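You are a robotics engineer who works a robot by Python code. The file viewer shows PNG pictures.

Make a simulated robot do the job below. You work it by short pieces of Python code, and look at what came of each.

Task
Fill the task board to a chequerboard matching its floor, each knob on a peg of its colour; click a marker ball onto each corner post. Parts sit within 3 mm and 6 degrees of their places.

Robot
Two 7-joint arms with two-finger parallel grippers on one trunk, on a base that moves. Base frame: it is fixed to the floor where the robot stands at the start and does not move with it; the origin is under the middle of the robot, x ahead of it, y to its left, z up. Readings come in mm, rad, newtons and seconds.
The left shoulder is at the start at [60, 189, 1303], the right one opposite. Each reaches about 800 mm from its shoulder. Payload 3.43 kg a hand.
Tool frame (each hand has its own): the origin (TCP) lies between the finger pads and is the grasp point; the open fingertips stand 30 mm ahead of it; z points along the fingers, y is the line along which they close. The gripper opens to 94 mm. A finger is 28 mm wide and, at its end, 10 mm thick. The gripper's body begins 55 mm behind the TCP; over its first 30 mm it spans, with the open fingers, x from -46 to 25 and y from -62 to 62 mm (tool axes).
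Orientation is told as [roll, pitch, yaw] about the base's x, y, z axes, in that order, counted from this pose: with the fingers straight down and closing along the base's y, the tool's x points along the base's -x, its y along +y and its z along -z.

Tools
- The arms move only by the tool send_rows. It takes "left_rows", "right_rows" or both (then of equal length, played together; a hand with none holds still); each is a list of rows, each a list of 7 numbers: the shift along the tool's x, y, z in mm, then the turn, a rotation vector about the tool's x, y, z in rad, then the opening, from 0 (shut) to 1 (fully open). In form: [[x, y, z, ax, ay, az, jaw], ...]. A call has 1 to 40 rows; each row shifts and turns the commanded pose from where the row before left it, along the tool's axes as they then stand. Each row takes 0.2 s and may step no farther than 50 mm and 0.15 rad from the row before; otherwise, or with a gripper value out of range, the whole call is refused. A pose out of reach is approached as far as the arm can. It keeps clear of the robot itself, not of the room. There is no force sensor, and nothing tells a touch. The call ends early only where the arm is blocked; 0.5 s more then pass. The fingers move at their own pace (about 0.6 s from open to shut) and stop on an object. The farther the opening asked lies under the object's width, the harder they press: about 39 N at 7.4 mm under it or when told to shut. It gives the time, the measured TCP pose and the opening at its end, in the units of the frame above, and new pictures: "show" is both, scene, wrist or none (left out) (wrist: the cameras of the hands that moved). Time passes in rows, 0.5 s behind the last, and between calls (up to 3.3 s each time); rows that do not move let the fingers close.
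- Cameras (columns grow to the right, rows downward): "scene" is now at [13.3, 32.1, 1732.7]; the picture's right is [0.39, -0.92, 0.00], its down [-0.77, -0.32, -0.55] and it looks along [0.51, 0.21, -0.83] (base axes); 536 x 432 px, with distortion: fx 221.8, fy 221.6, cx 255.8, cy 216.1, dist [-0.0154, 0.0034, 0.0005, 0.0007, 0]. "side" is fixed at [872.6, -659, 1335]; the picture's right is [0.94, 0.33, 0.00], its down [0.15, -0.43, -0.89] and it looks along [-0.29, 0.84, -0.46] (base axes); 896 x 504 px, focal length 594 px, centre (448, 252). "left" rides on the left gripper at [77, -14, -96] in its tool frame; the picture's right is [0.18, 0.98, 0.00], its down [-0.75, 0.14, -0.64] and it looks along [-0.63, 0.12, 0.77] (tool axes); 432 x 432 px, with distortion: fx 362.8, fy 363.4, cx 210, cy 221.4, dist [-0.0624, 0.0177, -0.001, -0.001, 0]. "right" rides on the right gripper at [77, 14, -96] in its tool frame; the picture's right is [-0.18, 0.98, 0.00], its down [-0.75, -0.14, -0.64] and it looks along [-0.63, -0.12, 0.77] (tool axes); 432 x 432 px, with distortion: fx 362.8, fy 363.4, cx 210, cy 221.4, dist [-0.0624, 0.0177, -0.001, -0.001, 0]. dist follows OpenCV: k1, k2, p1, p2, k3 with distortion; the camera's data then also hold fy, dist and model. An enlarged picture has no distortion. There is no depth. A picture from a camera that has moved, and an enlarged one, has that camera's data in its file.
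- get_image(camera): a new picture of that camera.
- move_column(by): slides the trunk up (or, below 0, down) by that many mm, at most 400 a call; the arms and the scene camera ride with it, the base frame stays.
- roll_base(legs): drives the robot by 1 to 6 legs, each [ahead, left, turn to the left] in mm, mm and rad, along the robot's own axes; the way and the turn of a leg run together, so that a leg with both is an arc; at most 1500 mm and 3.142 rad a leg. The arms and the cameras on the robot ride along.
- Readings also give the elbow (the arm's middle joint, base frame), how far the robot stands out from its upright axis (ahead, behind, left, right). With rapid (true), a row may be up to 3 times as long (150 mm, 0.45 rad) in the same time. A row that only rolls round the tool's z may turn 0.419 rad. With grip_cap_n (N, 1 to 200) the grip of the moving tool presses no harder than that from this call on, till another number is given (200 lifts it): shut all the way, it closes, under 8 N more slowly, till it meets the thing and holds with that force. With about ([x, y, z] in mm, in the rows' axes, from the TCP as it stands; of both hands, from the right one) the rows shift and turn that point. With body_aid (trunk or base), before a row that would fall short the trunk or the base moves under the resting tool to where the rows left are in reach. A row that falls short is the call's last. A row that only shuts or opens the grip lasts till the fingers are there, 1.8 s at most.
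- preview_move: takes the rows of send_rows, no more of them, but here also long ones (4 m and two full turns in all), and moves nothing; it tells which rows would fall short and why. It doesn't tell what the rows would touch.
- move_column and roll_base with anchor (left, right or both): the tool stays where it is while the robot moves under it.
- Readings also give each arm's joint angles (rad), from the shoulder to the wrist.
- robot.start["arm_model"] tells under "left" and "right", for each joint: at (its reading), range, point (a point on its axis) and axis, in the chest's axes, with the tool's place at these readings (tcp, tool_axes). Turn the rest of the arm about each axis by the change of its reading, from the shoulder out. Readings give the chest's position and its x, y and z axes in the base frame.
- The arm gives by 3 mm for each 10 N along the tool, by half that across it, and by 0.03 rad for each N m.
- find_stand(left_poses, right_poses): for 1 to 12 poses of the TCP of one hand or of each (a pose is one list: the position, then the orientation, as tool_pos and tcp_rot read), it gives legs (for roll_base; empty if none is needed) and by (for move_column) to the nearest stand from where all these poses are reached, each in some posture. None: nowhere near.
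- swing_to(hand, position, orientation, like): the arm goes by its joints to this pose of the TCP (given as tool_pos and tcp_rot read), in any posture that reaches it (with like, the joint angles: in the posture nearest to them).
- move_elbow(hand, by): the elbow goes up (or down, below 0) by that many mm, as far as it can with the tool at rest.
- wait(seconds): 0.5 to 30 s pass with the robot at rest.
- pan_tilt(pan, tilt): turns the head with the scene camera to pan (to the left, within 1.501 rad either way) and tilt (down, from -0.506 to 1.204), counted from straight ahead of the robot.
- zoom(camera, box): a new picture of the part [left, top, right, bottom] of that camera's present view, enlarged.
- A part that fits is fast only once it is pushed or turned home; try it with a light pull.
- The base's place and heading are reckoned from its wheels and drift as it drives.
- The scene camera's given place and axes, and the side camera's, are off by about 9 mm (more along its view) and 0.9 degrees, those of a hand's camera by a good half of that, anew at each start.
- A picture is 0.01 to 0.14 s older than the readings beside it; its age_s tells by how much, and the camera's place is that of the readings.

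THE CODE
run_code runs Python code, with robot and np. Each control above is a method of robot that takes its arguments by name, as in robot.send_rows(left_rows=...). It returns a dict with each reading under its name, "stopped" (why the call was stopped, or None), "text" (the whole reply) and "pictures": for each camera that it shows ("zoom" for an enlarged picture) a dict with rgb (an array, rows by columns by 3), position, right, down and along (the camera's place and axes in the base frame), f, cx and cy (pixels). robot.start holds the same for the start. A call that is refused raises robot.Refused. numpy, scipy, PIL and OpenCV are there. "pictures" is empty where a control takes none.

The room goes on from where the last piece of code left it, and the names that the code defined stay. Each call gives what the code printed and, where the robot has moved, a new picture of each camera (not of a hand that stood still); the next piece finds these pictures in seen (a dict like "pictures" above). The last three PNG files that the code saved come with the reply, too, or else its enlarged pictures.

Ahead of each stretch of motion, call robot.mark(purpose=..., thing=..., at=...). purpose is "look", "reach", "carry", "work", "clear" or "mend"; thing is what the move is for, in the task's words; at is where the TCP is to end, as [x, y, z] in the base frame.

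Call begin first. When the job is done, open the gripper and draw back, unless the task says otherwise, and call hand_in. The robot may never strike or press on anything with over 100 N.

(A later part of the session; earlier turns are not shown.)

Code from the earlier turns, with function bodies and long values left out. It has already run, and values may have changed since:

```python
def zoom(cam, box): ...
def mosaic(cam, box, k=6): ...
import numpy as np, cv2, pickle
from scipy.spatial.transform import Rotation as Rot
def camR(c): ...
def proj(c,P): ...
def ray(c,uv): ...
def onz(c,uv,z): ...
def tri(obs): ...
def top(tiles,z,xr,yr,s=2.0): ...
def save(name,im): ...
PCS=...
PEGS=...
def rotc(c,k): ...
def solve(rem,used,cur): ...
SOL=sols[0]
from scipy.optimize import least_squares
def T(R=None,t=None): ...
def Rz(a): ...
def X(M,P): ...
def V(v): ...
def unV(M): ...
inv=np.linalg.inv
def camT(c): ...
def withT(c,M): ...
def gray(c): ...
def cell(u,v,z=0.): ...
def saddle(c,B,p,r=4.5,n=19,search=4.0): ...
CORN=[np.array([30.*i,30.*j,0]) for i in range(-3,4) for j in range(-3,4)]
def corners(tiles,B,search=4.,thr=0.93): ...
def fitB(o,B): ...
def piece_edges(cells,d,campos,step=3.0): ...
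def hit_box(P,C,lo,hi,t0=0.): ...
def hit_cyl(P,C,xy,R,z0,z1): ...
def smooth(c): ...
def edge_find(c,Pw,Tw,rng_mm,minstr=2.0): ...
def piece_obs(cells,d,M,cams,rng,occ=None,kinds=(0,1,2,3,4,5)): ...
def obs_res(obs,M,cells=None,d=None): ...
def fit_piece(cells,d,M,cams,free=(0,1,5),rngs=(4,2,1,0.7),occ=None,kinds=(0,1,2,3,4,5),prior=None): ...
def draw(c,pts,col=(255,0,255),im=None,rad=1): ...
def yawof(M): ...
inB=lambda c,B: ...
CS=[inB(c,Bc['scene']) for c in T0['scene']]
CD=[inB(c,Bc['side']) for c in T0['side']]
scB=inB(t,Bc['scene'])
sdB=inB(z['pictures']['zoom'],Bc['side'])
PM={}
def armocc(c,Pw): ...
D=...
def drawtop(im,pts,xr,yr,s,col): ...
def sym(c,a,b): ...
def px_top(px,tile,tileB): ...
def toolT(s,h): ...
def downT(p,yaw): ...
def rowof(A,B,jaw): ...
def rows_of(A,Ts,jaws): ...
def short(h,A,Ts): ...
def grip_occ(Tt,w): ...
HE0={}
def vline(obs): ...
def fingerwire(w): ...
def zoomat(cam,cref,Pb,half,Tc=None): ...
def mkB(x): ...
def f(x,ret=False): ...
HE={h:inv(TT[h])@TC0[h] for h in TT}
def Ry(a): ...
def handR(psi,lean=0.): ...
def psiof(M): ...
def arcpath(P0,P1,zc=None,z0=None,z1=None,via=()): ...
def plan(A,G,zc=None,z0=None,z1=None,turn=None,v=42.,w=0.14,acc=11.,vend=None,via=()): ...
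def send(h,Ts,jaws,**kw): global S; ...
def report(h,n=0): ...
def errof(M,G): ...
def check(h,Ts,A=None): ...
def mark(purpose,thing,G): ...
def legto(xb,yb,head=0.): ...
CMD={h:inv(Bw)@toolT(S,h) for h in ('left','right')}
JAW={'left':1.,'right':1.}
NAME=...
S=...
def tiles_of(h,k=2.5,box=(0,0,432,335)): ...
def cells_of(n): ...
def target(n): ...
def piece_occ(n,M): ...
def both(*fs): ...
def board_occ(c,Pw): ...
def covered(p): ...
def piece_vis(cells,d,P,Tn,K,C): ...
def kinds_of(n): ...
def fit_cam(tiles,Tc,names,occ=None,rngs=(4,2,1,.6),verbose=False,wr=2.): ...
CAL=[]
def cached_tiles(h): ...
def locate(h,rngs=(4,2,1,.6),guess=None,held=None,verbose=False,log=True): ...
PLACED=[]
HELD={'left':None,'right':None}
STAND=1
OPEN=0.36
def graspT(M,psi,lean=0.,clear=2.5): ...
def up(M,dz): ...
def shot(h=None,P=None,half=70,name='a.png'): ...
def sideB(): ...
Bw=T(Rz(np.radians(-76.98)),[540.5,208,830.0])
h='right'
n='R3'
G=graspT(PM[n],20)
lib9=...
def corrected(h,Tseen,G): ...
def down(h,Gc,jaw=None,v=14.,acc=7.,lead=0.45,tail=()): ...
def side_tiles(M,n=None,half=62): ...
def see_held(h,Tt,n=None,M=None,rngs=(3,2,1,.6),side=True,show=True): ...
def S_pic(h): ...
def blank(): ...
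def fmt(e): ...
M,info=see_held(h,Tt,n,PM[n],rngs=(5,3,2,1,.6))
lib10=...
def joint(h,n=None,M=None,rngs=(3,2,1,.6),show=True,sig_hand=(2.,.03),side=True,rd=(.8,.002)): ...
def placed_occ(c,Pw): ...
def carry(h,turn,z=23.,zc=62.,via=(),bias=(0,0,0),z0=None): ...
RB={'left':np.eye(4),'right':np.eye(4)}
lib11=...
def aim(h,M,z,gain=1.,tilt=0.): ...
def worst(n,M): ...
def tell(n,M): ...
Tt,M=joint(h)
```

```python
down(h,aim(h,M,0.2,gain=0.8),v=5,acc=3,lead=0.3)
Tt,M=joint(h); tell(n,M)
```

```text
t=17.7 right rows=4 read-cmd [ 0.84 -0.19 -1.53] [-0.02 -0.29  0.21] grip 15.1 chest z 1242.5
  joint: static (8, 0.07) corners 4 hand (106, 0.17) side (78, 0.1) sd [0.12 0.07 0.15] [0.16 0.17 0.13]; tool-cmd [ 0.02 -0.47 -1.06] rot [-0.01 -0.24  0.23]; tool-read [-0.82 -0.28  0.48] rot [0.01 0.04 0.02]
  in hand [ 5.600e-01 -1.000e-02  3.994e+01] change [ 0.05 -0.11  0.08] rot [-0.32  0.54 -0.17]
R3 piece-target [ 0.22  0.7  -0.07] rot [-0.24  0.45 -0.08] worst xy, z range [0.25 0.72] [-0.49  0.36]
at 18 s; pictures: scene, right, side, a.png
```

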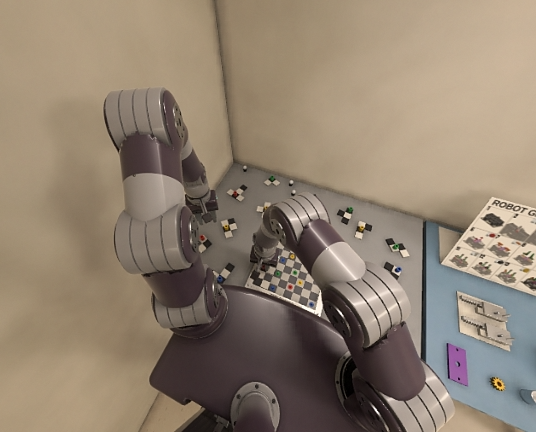

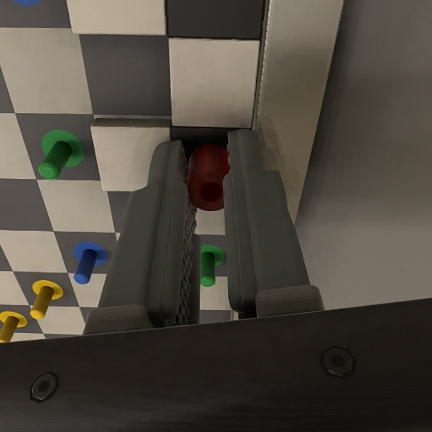

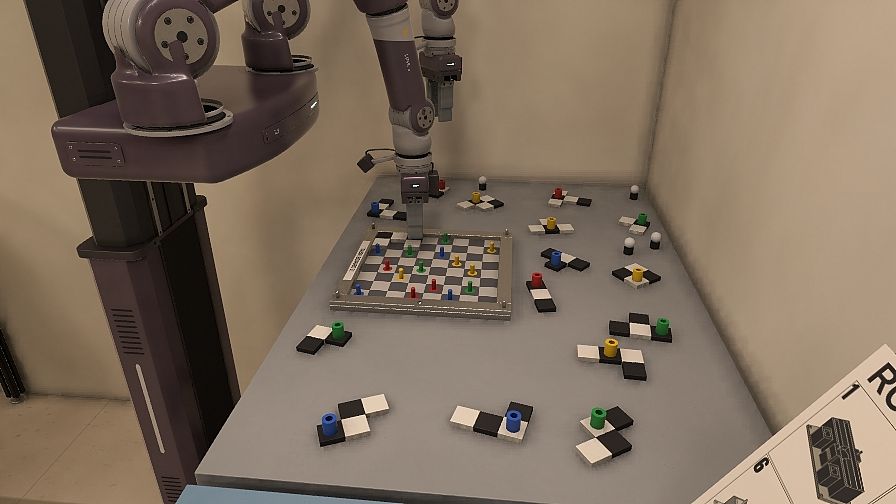

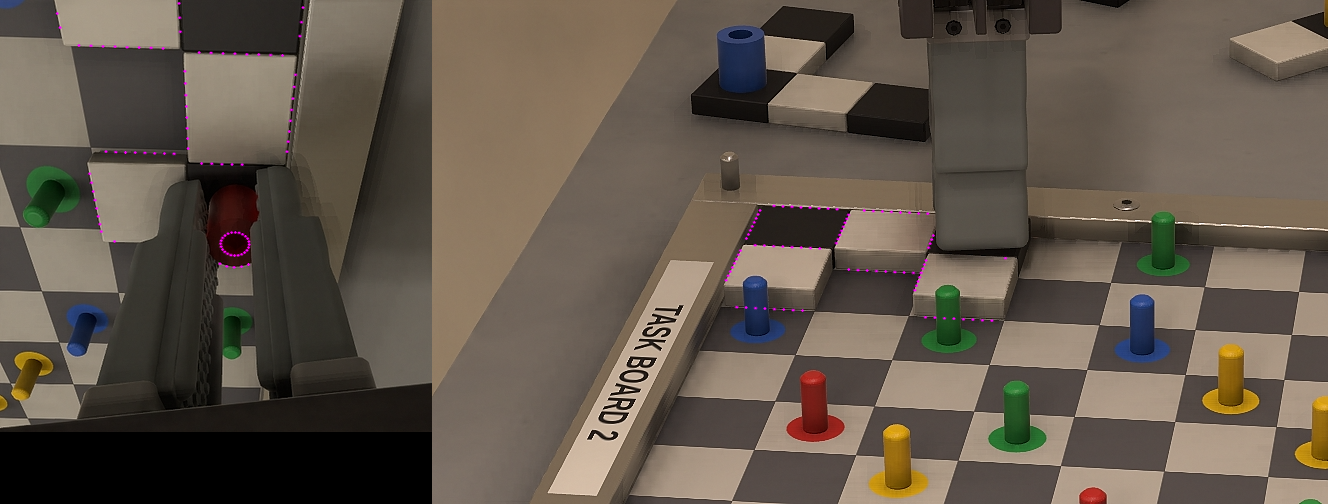

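```python
send(h,[aim(h,M,0.15)],0.)
Tt,M=joint(h); tell(n,M)
for c in CAL[-6:]: print(c['t'],c['q'], np.round(errof(inv(Bw)@c['given']@inv(HE0[h]),c['cmd']),2))
```

```text
t=17.9 right rows=1 read-cmd [ 1.06  0.51 -1.75] [-0.04 -0.17  0.13] grip 15.1 chest z 1242.5
  joint: static (8, 0.07) corners 4 hand (106, 0.14) side (79, 0.11) sd [0.12 0.07 0.15] [0.15 0.17 0.12]; tool-cmd [ 0.3   0.21 -1.13] rot [-0.01 -0.15  0.15]; tool-read [-0.76 -0.3   0.62] rot [0.02 0.02 0.02]
  in hand [ 5.000e-01 -4.000e-02  4.004e+01] change [ 0.02  0.07 -0.1 ] rot [ 0.04 -0.05  0.02]
R3 piece-target [ 0.23  0.74 -0.02] rot [-0.21  0.5  -0.06] worst xy, z range [0.25 0.76] [-0.47  0.38]
11.5 [0.017, 1.063, 0.351, 1.396, -0.01, 0.328, -0.349] [-0.28  0.73  0.69 -0.08 -0.24 -0.19]
11.5 [0.017, 1.063, 0.351, 1.396, -0.01, 0.328, -0.349] [-0.28  0.73  0.69 -0.08 -0.24 -0.19]
15.2 [-0.901, 0.895, 0.426, 1.532, -0.01, 0.288, 0.709] [-1.2  -0.27 -1.17 -0.06 -0.13  0.25]
16.6 [-0.895, 0.932, 0.426, 1.503, -0.005, 0.281, 0.7] [-0.31  1.53 -1.52 -0.08 -0.17  0.19]
17.7 [-0.895, 0.963, 0.429, 1.478, -0.005, 0.271, 0.698] [ 0.7   1.25 -1.57 -0.13 -0.17  0.19]
17.9 [-0.895, 0.963, 0.429, 1.48, -0.005, 0.269, 0.698] [ 0.97  1.95 -1.78 -0.12 -0.13  0.1 ]
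at 18 s; pictures: scene, side, a.png
```

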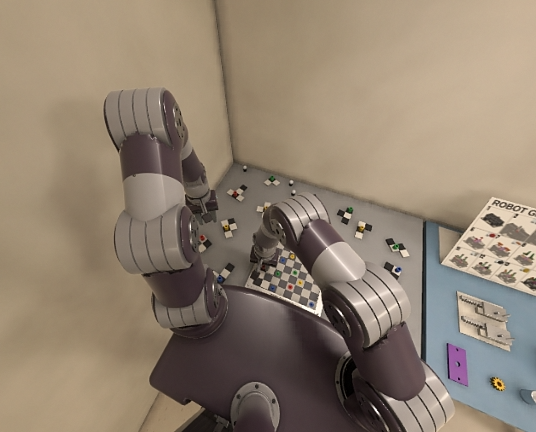

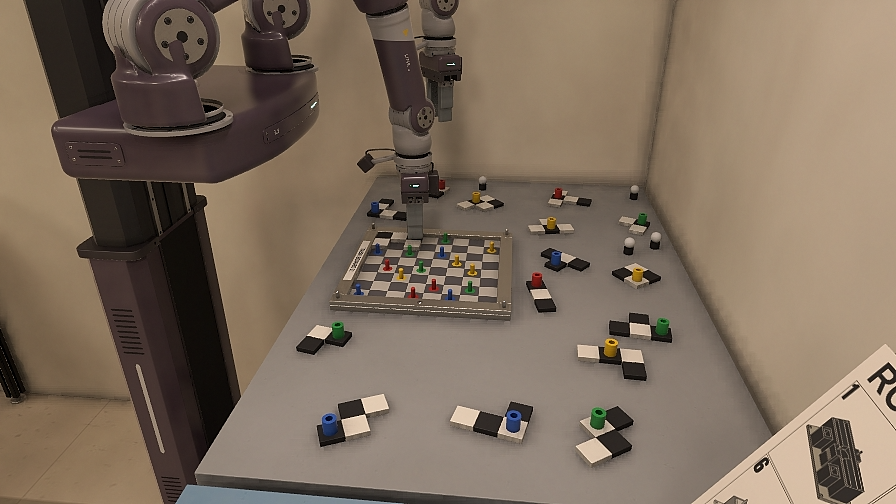

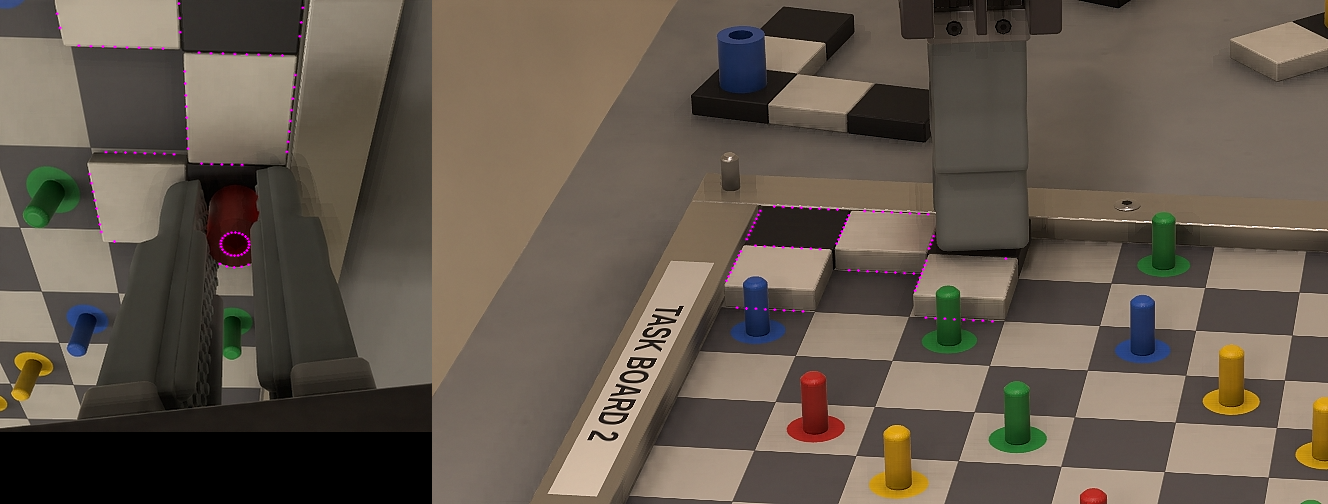

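```python
A_=CMD[h]; G_=aim(h,M,0.15); Ts,u=plan(A_,G_,v=0.4,acc=1); print(len(Ts))
send(h,Ts,0.)
Tt,M=joint(h); tell(n,M); print(S['right_joint angles'])
```

```text
3
t=18.6 right rows=3 read-cmd [ 1.16  1.08 -0.32] [-0.02 -0.29  0.06] grip 15.1 chest z 1242.5
  joint: static (8, 0.06) corners 4 hand (106, 0.06) side (79, 0.06) sd [0.11 0.07 0.11] [0.13 0.15 0.11]; tool-cmd [-0.09  0.9  -0.02] rot [-0.07 -0.23  0.01]; tool-read [-1.25 -0.18  0.3 ] rot [-0.05  0.05 -0.06]
  in hand [ 0.4  -0.06 40.12] change [ 0.    0.1  -0.08] rot [ 0.33 -0.54  0.13]
R3 piece-target [-0.34  0.76  1.18] rot [ 0.07 -0.13 -0.01] worst xy, z range [0.36 0.76] [1.06 1.3 ]
[-0.897, 0.96, 0.429, 1.482, -0.01, 0.271, 0.705]
at 19 s; pictures: scene, side, a.png
```

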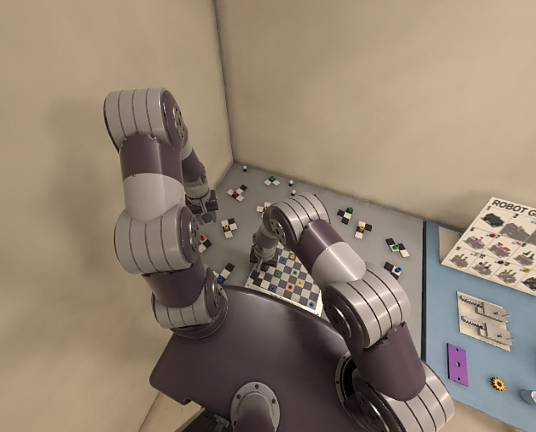

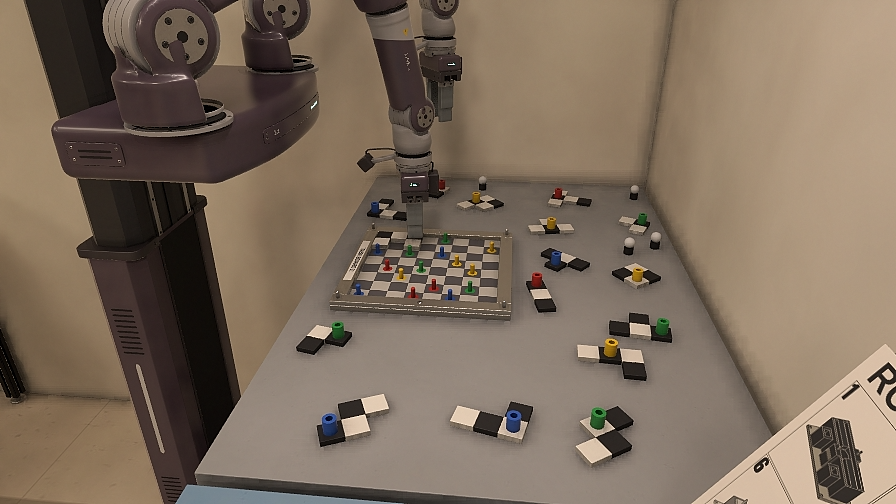

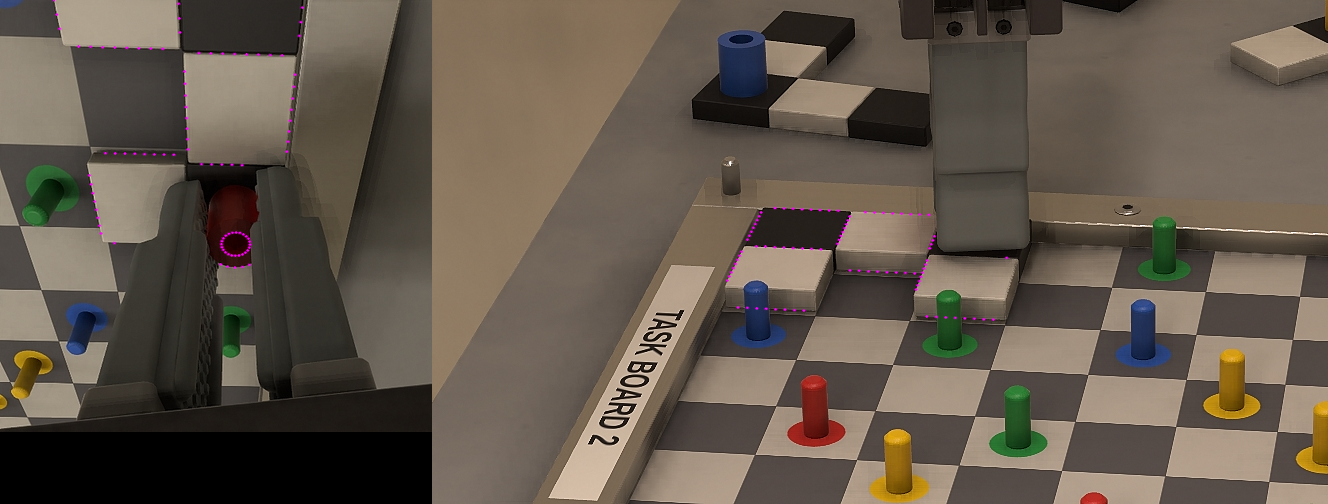

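```python
def fit_cyl(cams,xy,R,z0,z1,rngs=(2,1,.6)):
    x=np.r_[xy,R].astype(float)
    def pts(c,x):
        C=c['position'][:2]-x[:2]; a0=np.arctan2(C[1],C[0]); da=np.arccos(x[2]/np.linalg.norm(C))
        return np.array([[x[0]+x[2]*np.cos(a),x[1]+x[2]*np.sin(a),zz] for a in(a0+da,a0-da) for zz in np.linspace(z0,z1,8)])
    for rng in rngs:
        ob=[]
        for c in cams:
            P=pts(c,x); uv,nn,sc,ok=edge_find(c,P,np.tile([0,0,1.],(16,1)),rng)
            if ok.sum()>10: ob.append((c,uv,nn,sc,ok))
        f=lambda v: np.r_[np.concatenate([(((proj(c,pts(c,v))-uv)*nn).sum(1)/sc)[ok] for c,uv,nn,sc,ok in ob]),(v-x)*0.05]
        r=least_squares(f,x,loss='cauchy',f_scale=.15); x=r.x
    return x,len(ob),np.median(np.abs(r.fun))
full=[scB,sdB]+CS+CD
for pg in PEGS:
    x,k,e=fit_cyl(full,cell(*pg)[:2],3.3,9,15); print(pg,np.round(x[:2]-cell(*pg)[:2],2),round(x[2],2),k,round(e,2))
POST={}
for sx in(-1,1):
    for sy in(-1,1):
        x,k,e=fit_cyl(full,[sx*131.7,sy*131.7],2.8,10,16); POST[sx,sy]=x; print('post',np.round(x,2),k,round(e,2))
c=zoomat('side',sideB(),np.array([-100,-95,5.]),10); im=cv2.resize(c['rgb'][100:400,200:700],None,fx=2.5,fy=2.5,interpolation=cv2.INTER_CUBIC); save('a.png',im)
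save('b.png',top([scB],8,(-150,150),(-150,150),s=3.5))
```

```text
(2, 0) [-0.1   0.09] 3.72 8 0.1
(7, 0) [-0.03 -0.01] 3.76 5 0.15
(4, 1) [-0.04  0.05] 3.65 6 0.1
(0, 2) [0.02 0.07] 3.81 8 0.09
(2, 2) [-0.08  0.07] 3.72 10 0.04
(5, 2) [-0.06  0.03] 3.76 5 0.07
(4, 3) [-0.06  0.08] 3.66 6 0.09
(7, 3) [0.01 0.13] 3.72 6 0.03
(0, 4) [-0.09  0.01] 3.8 8 0.13
(2, 4) [-0.08  0.06] 3.69 10 0.01
(6, 4) [-0.08  0.06] 3.69 6 0.03
(3, 5) [0.05 0.14] 3.7 5 0.02
(7, 5) [-0.    0.12] 3.71 6 0.03
(4, 6) [0.   0.13] 3.68 5 0.03
(6, 6) [-0.06  0.11] 3.7 5 0.05
(1, 7) [0.24 0.1 ] 3.72 8 0.11
post [-132.04 -131.91    3.  ] 5 0.05
post [-132.12  132.08    2.97] 7 0.07
post [ 132.04 -131.85    2.98] 4 0.06
post [131.96 132.09   2.99] 7 0.08
at 19 s; pictures: a.png, b.png
```

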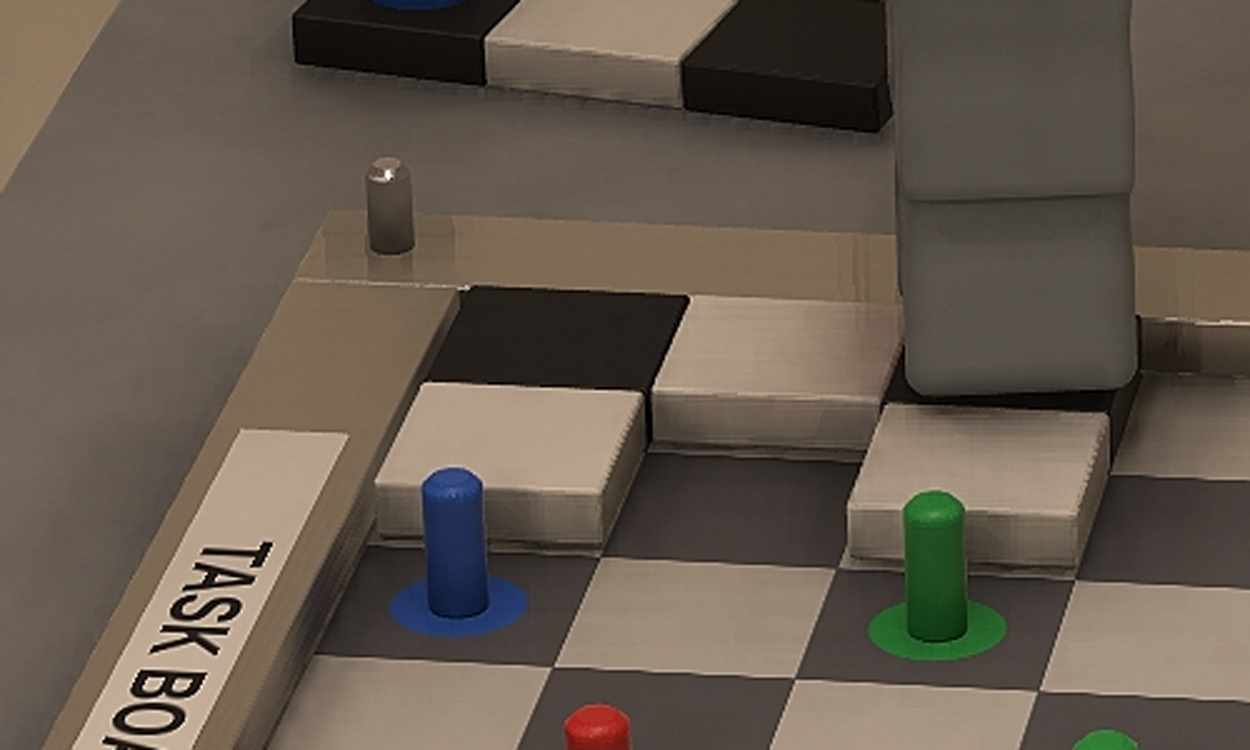

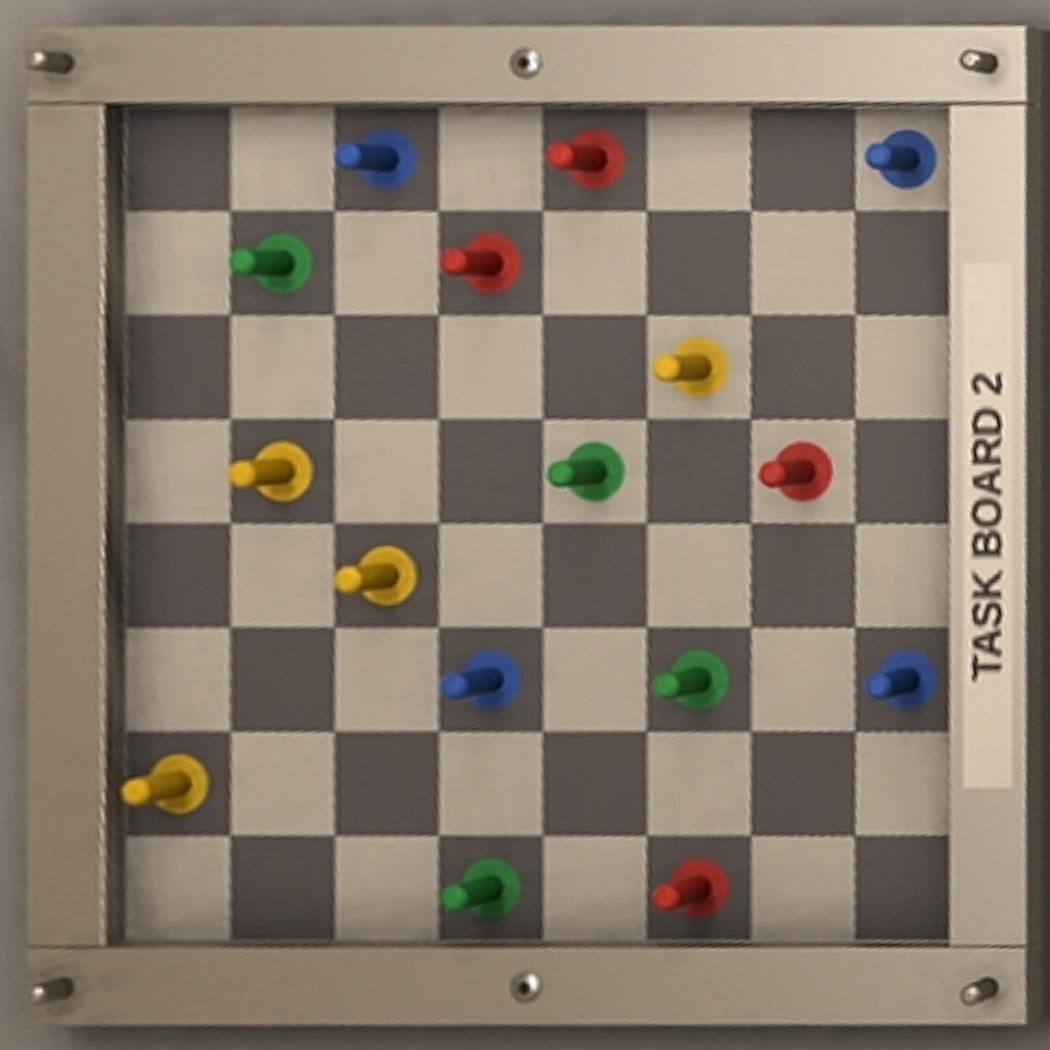

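```python
G_=aim(h,M,0.2); Ts,u=plan(CMD[h],G_,v=1,acc=2)
send(h,Ts,0.)
Tt,M=joint(h); tell(n,M); print(S['right_joint angles'])
mark('clear',NAME[n],up(CMD[h],30)); send(h,[CMD[h]],OPEN)
Tt,M=joint(h,sig_hand=(3,.05)); tell(n,M); print(S['right_joint angles'])
```

```text
t=19.3 right rows=2 read-cmd [ 0.49  1.3  -0.54] [-0.04 -0.17  0.05] grip 15.1 chest z 1242.5
  joint: static (8, 0.08) corners 4 hand (106, 0.08) side (79, 0.1) sd [0.12 0.07 0.14] [0.15 0.17 0.12]; tool-cmd [ 0.18  0.57 -0.28] rot [-0.03 -0.16  0.04]; tool-read [-0.31 -0.73  0.26] rot [ 0.01  0.02 -0.01]
  in hand [ 0.45 -0.07 40.09] change [ 0.02 -0.05  0.03] rot [-0.38  0.42 -0.15]
R3 piece-target [ 0.24 -0.36 -0.04] rot [-0.27  0.36 -0.12] worst xy, z range [0.27 0.46] [-0.39  0.42]
[-0.897, 0.962, 0.431, 1.484, -0.007, 0.265, 0.703]
t=19.9 right rows=1 read-cmd [-0.04  1.22 -0.44] [-0.13 -0.31  0.05] grip 33.7 chest z 1242.5
  joint: static (8, 0.1) corners 4 hand (145, 0.09) side (78, 0.13) sd [0.12 0.08 0.13] [0.15 0.16 0.11]; tool-cmd [-0.2   0.58 -0.51] rot [-0.08 -0.31  0.06]; tool-read [-0.15 -0.64 -0.07] rot [ 0.04 -0.    0.01]
  in hand [ 0.6  -0.26 40.01] change [ 0.21 -0.1   0.08] rot [-0.06  0.02  0.18]
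R3 piece-target [ 0.18 -0.49 -0.18] rot [-0.38  0.23  0.08] worst xy, z range [0.29 0.51] [-0.46  0.39]
[-0.899, 0.962, 0.429, 1.482, -0.007, 0.271, 0.703]
at 20 s; pictures: scene, right, side, a.png
```

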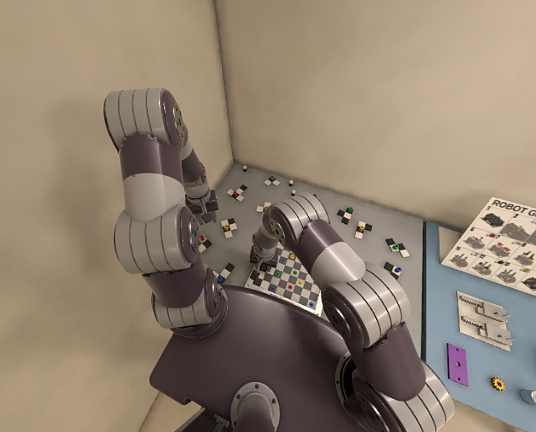

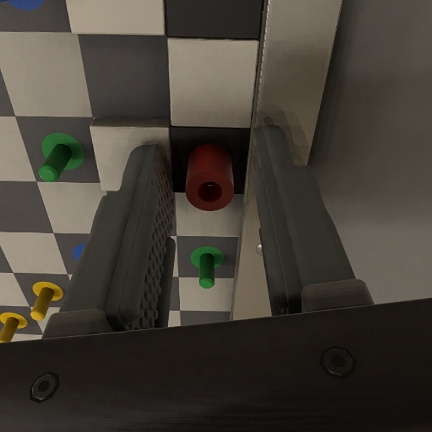

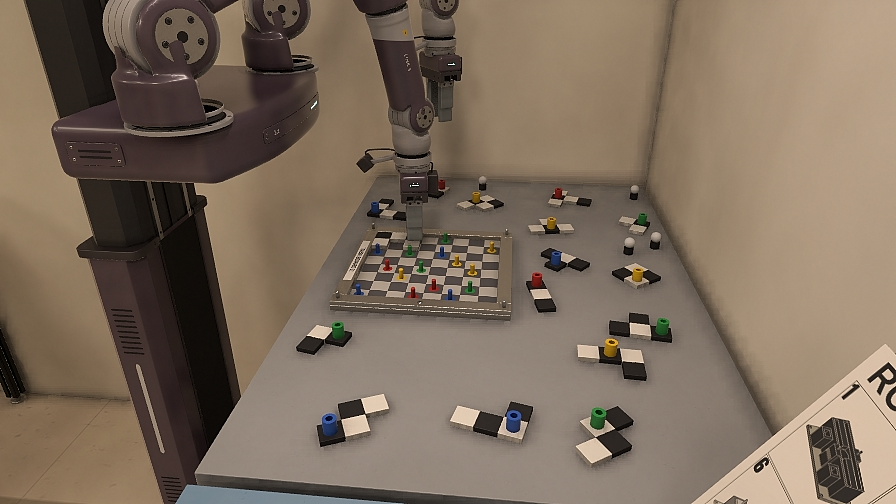

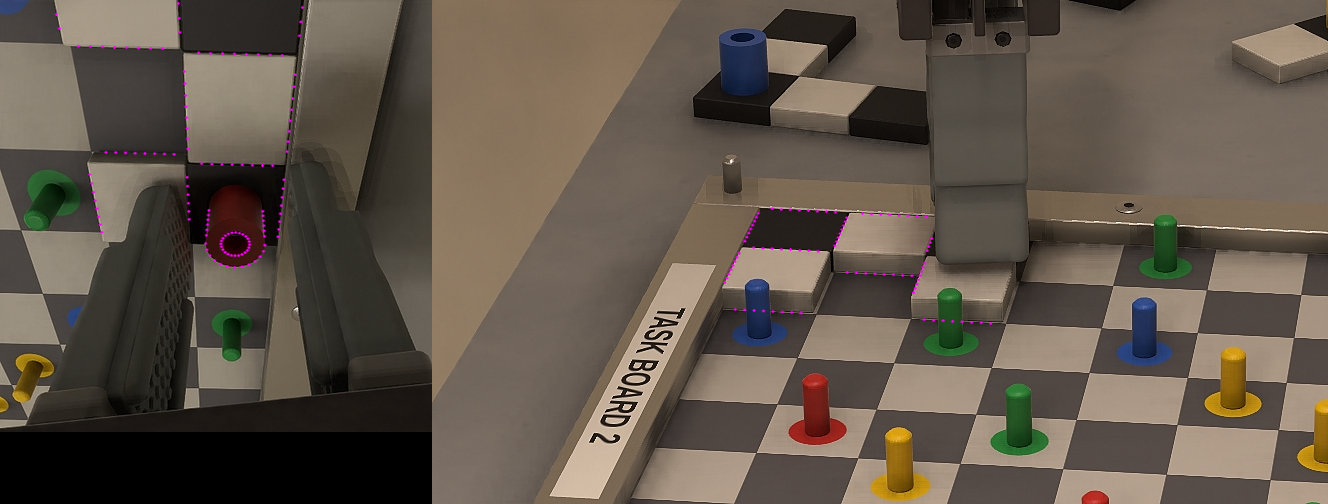

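```python
lib12 = r'''
def tight(n,M):
    """edge points of piece n that lie next to the frame or a placed neighbour at about its height: not usable"""
    others={c for k in PLACED if k!=n for c in SOL[k][2]}; Mi=inv(M)
    def occ(c,Pw):
        o=np.zeros(len(Pw),bool)
        if M[2,3]>6 or M[2,3]<-5: return o
        Pl=X(Mi,Pw); own=SOL[n][2]
        for dx,dy in((3,0),(-3,0),(0,3),(0,-3)):
            u=np.floor((Pw[:,0]+dx)/30+4).astype(int); v=np.floor((Pw[:,1]+dy)/30+4).astype(int)
            o|=np.array([((a,b) in others) or not(0<=a<8 and 0<=b<8) for a,b in zip(u,v)])
        return o&(Pl[:,2]<10)
    return occ
def settle_piece(n,M):
    """final pose of a piece lying in the board, from the side camera"""
    M0=T(Rz(np.radians(yawof(M))),[M[0,3],M[1,3],0.]); PM[n]=M0
    if n not in PLACED: PLACED.append(n)
def reach(h,n,psi,lean=0.,zc=96.,via=(),hold=0,z0=66.):
    G=graspT(PM[n],psi,lean); P=up(G,26)
    Ts,u=plan(CMD[h],P,zc=zc,z0=z0,z1=P[2,3]+8,turn=psi-PSI[h],via=via,vend=7.)
    if not check(h,Ts): return None
    mark('reach',NAME[n],G); send(h,Ts+[Ts[-1]]*hold,OPEN); PSI[h]=psi; return G
def tanrad(h,e,P):
    sh=X(inv(Bw),np.array(S['chest position'])+np.array(S['chest axes']).T@[59,189 if h=='left' else -189,0]); r=(P-sh)[:2]; L=np.linalg.norm(r); r/=L
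    return np.round([e[:2]@r,e[:2]@[-r[1],r[0]],L],2)
'''
open('lib12.py','w').write(lib12); exec(lib12)
src=lib10.replace("oh=piece_obs(cells,D,M,cs,rng,go); os_=piece_obs(cells,D,M,sd,rng,both(go,board_occ,placed_occ))","tg=tight(n,M); oh=piece_obs(cells,D,M,cs,rng,both(go,tg)); os_=piece_obs(cells,D,M,sd,rng,both(go,board_occ,placed_occ,tg))")
assert src!=lib10; lib10=src; exec(lib10)
Tt,M=joint(h,sig_hand=(3,.05),show=False); tell(n,M)
settle_piece(n,M); HELD[h]=None; PSI={'right':12.5,'left':35.}
n='R2'; G=reach(h,n,96)
Tt=locate(h); print(S['right_joint angles'])
S=robot.wait(seconds=0.5); report(h); Tt=locate(h); print(S['right_joint angles'])
```

```text
joint: static (8, 0.05) corners 4 hand (126, 0.05) side (45, 0.11) sd [0.12 0.09 0.17] [0.2  0.25 0.11]; tool-cmd [-0.29  0.43 -0.35] rot [-0.11 -0.33  0.08]; tool-read [-0.25 -0.79  0.09] rot [ 0.02 -0.02  0.03]
  in hand [ 0.52 -0.42 40.37] change [ 0.15  0.11 -0.35] rot [ 0.04 -0.44 -0.05]
R3 piece-target [ 0.24 -0.55 -0.37] rot [-0.37 -0.22  0.04] worst xy, z range [0.29 0.56] [-0.53  0.29]
t=23.7 right rows=17 read-cmd [ 0.75 -0.07 -0.83] [-0.13  0.16 -0.27] grip 33.7 chest z 1241.6
right seen-cmd [-0.57 -0.7  -0.86] [-0.16  0.12 -0.25] seen-read [-1.32 -0.64 -0.04] [-0.03 -0.04  0.03] {'n': 120, 'nc': 3, 'med': 0.031}
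[-0.335, 1.232, 0.202, 1.044, 0.005, 0.663, -1.339]
t=24.2 right rows=0 read-cmd [ 0.9  -0.3  -0.83] [-0.02  0.17 -0.27] grip 33.7 chest z 1241.6
right seen-cmd [-0.55 -0.88 -1.04] [-0.09  0.14 -0.27] seen-read [-1.45 -0.58 -0.21] [-0.07 -0.03  0.  ] {'n': 120, 'nc': 3, 'med': 0.032}
[-0.335, 1.23, 0.204, 1.045, 0.005, 0.661, -1.339]
at 24 s; pictures: scene, right, side, 298_zoom.png, 299_zoom.png, 300_zoom.png
```

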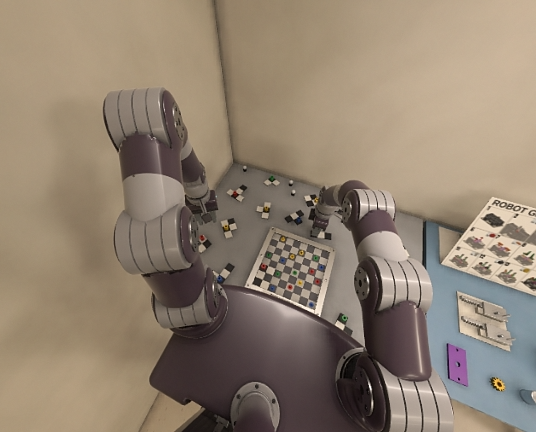

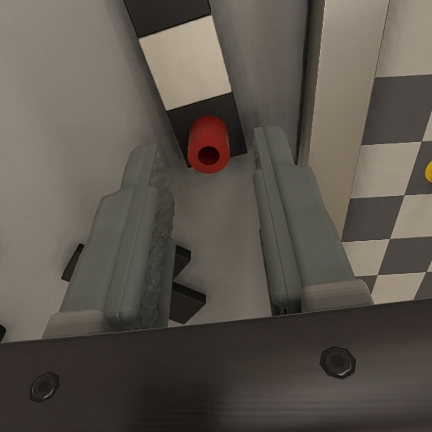

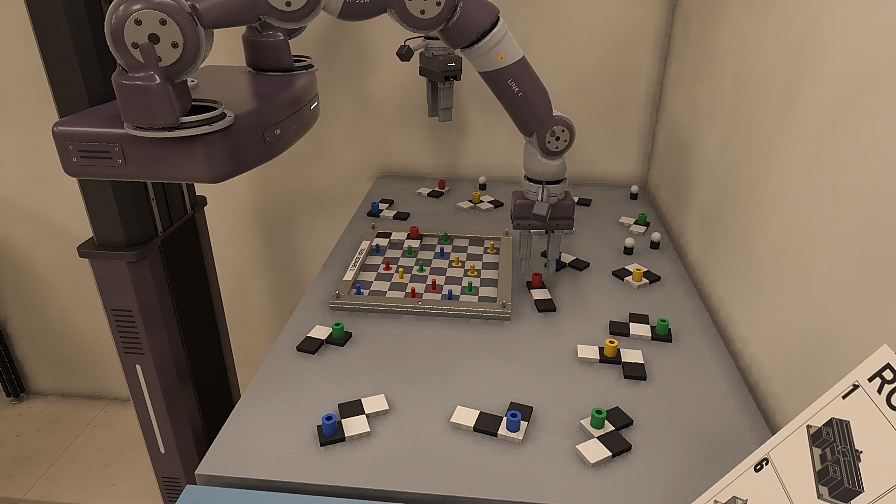

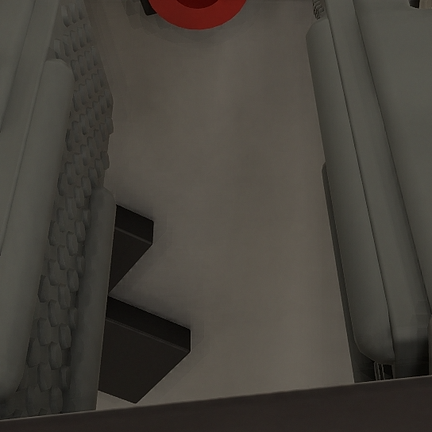

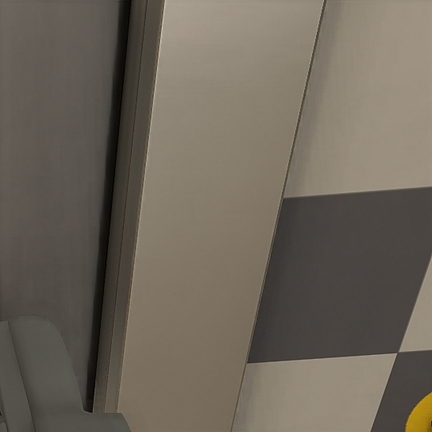

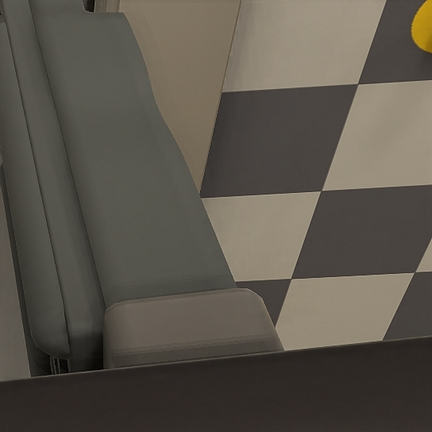

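```python
lib13 = r'''
def refit_Bw(verbose=True):
    """board pose in the base frame from this stand's camera fixes; the commanded poses keep their place in the base frame"""
    global Bw
    cs=[c for c in CAL if c['stand']==STAND and (c['info']['n']>100 or c['info']['nc']>2)]; cs=list({(c['h'],c['t']):c for c in cs}.values())
    def mk(x): return Bw@T(Rz(x[3]),x[:3])
    def f(x): return np.concatenate([errof(c['Tc']@inv(HE[c['h']]),inv(mk(x))@c['read'])[[0,1,2,5]]/[.5,.5,.5,.1] for c in cs])
    r=least_squares(f,np.zeros(4),loss='soft_l1'); B2=mk(r.x)
    for h in CMD: CMD[h]=inv(B2)@Bw@CMD[h]
    Bw=B2
    if verbose: print('Bw change',np.round(r.x[:3],2),round(np.degrees(r.x[3]),3),len(cs))
def blank(): save('a.png',np.zeros((8,8,3),np.uint8))
'''
open('lib13.py','w').write(lib13); exec(lib13)
down(h,corrected(h,Tt,G),tail=[0])
refit_Bw()
Tt,M=joint(h,n,PM[n],sig_hand=(3,.05)); print('piece moved',fmt(errof(M,PM[n])))
if carry(h,-192):
    PSI[h]+=-192
    Tt,M=joint(h); tell(n,M); print(tanrad(h,errof(Tt,CMD[h])[:3],Tt[:3,3]))
```

```text
t=25.7 right rows=5 read-cmd [ 1.81 -0.19 -0.57] [ 0.33 -0.04 -0.08] grip 15.6 chest z 1241.6
Bw change [0.7  0.36 0.04] -0.012 13
  joint: static (0, None) corners 0 hand (66, 0.05) side (66, 0.04) sd [0.72 0.26 0.41] [0.4  0.16 0.21]; tool-cmd [ 1.9   0.81 -0.55] rot [ 0.34 -0.05 -0.06]; tool-read [0.09 1.   0.02] rot [ 0.01 -0.01  0.02]
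  in hand [-1.450e+00  2.000e-02  4.011e+01] change [0.31 0.46 0.17] rot [ 0.19  0.13 -1.28]
piece moved [0.41 1.47 0.19] rot [ 0.2   0.12 -1.26]
t=32.0 right rows=30 read-cmd [0.81 0.8  1.24] [ 0.18 -0.24 -0.05] grip 15.6 chest z 1245.2
  joint: static (18, 0.04) corners 9 hand (66, 0.1) side (38, 0.06) sd [0.11 0.17 0.08] [0.41 0.19 0.22]; tool-cmd [-0.21 -0.34  0.47] rot [ 0.16 -0.18  0.  ]; tool-read [-1.03 -1.14 -0.76] rot [-0.02  0.06  0.05]
  in hand [-1.78 -0.09 40.28] change [ 0.33 -0.13 -0.17] rot [-0.2   0.11 -0.05]
R2 piece-target [ 0.24 -0.37 23.31] rot [-0.05 -0.07 -0.04] worst xy, z range [0.25 0.38] [23.21 23.34]
[-2.3000e-01  3.3000e-01  3.3431e+02]
at 32 s; pictures: scene, right, side, a.png
```

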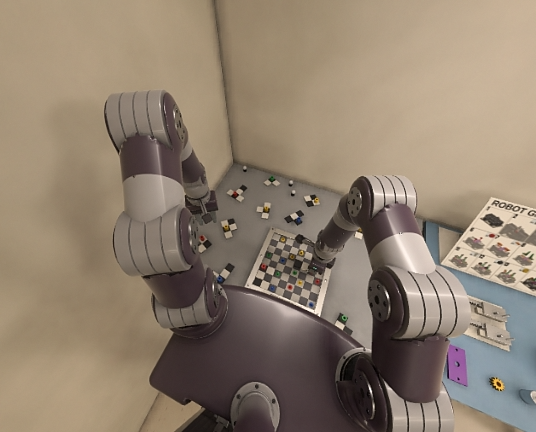

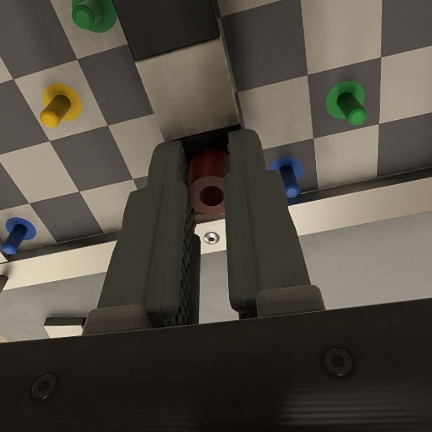

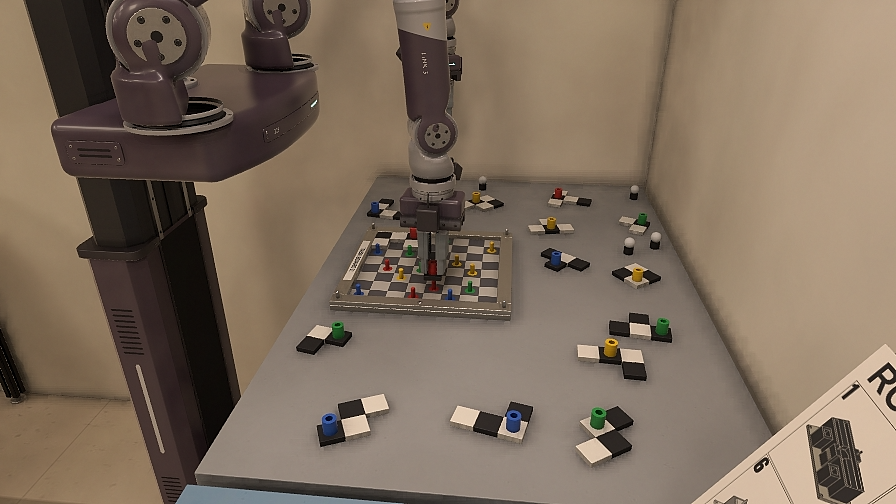

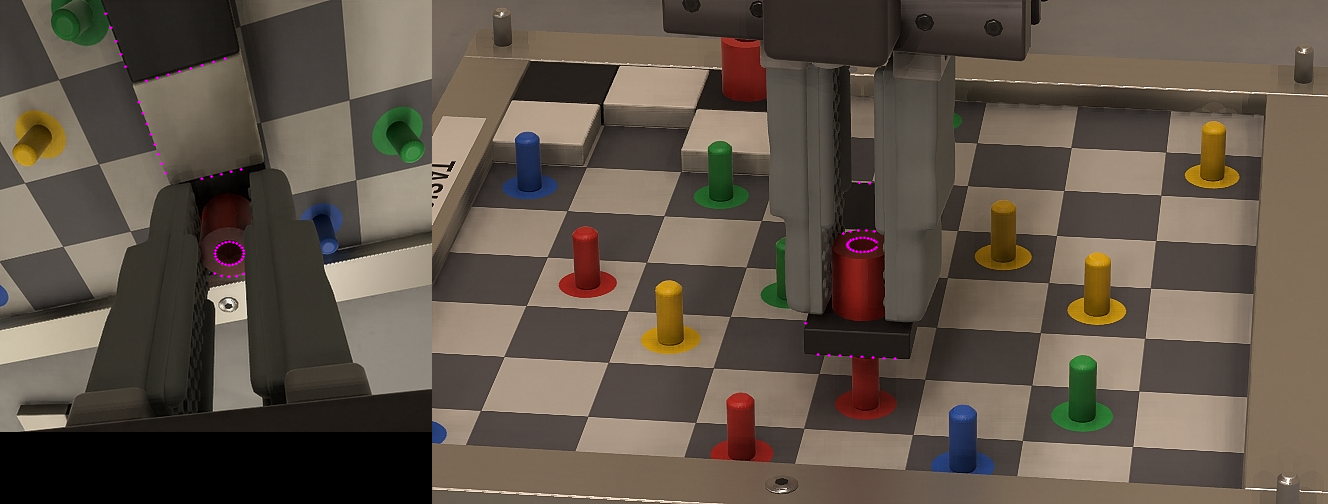

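```python
def step(z,gain=1.,v=6,lead=0.3,show=True):
    global Tt,M
    c0=CMD[h].copy(); p0=M[:3,3].copy()
    down(h,aim(h,M,z,gain=gain),v=v,acc=3,lead=lead)
    Tt,M=joint(h,show=show); tell(n,M)
    print('   cmd move r,t',tanrad(h,CMD[h][:3,3]-c0[:3,3],Tt[:3,3]),'done r,t',tanrad(h,M[:3,3]-p0,Tt[:3,3])[:2],'lag r,t',tanrad(h,errof(Tt,CMD[h])[:3],Tt[:3,3])[:2],S[h+'_joint angles'])
step(2.0,gain=0.6)
```

```text
t=33.5 right rows=6 read-cmd [0.96 0.17 0.94] [ 0.3  -0.13  0.04] grip 15.6 chest z 1245.2
  joint: static (14, 0.06) corners 7 hand (66, 0.07) side (37, 0.1) sd [0.1  0.2  0.08] [0.47 0.19 0.25]; tool-cmd [ 0.49 -0.4   0.63] rot [ 0.28 -0.08  0.06]; tool-read [-0.47 -0.57 -0.31] rot [-0.02  0.05  0.02]
  in hand [-1.690e+00  2.000e-02  4.007e+01] change [-0.08  0.11  0.21] rot [0.11 0.03 0.06]
R2 piece-target [ 0.66 -0.01  2.37] rot [0.18 0.06 0.1 ] worst xy, z range [0.68 0.14] [2.3  2.49]
   cmd move r,t [2.6000e-01 4.0000e-02 3.3416e+02] done r,t [ 0.17 -0.53] lag r,t [-0.56 -0.3 ] [-0.401, 0.846, 0.534, 1.695, 0.08, 0.058, 1.97]
at 34 s; pictures: scene, right, side, a.png
```

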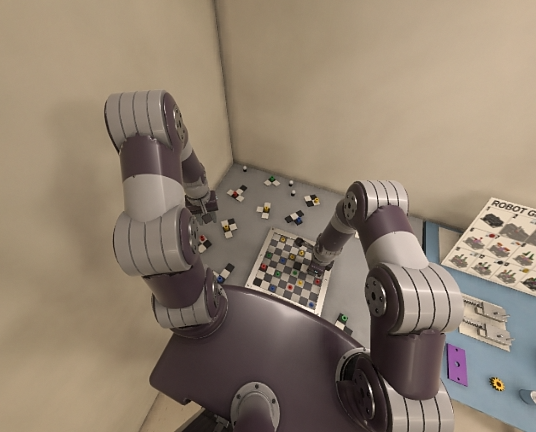

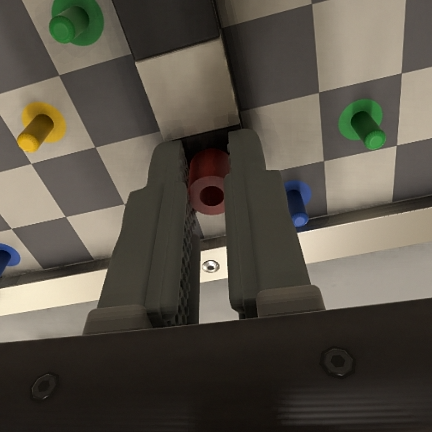

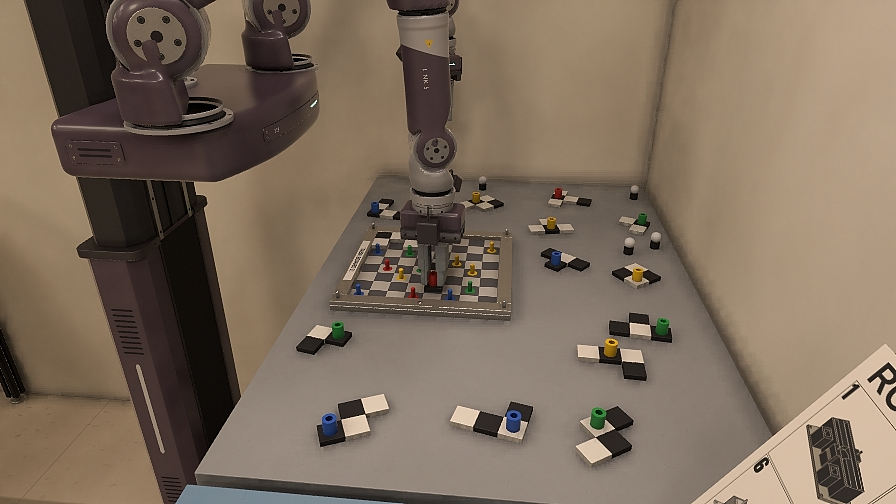

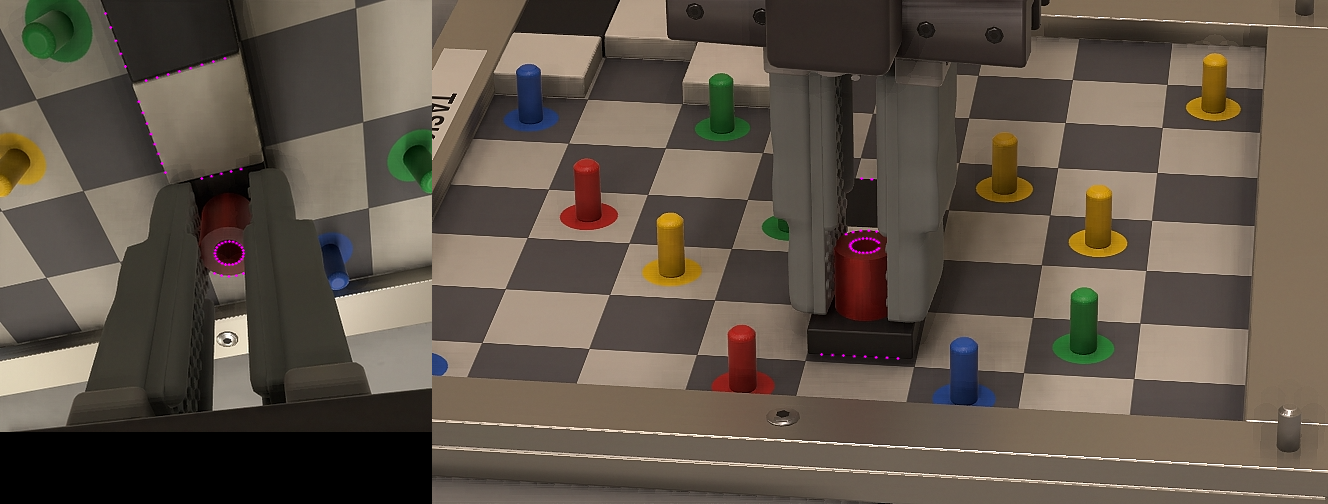

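```python
step(0.1,gain=1.4,v=2,lead=0.6)
```

```text
t=34.1 right rows=2 read-cmd [ 1.15 -1.21  1.31] [ 0.19 -0.12  0.06] grip 15.6 chest z 1245.2
  joint: static (12, 0.04) corners 6 hand (66, 0.07) side (37, 0.13) sd [0.1  0.22 0.09] [0.52 0.19 0.27]; tool-cmd [ 1.17 -0.6   0.81] rot [ 0.15 -0.09  0.16]; tool-read [ 0.01  0.62 -0.5 ] rot [-0.03  0.03  0.1 ]
  in hand [-1.710e+00 -1.000e-02  4.007e+01] change [ 0.02 -0.03  0.  ] rot [-0.11 -0.08  0.03]
R2 piece-target [ 0.43 -0.31  0.28] rot [-0.05 -0.03  0.09] worst xy, z range [0.46 0.42] [0.22 0.3 ]
   cmd move r,t [  0.37   0.84 334.43] done r,t [-0.19  0.32] lag r,t [-1.01 -0.83] [-0.405, 0.855, 0.532, 1.689, 0.079, 0.059, 1.976]
at 34 s; pictures: scene, side, a.png
```

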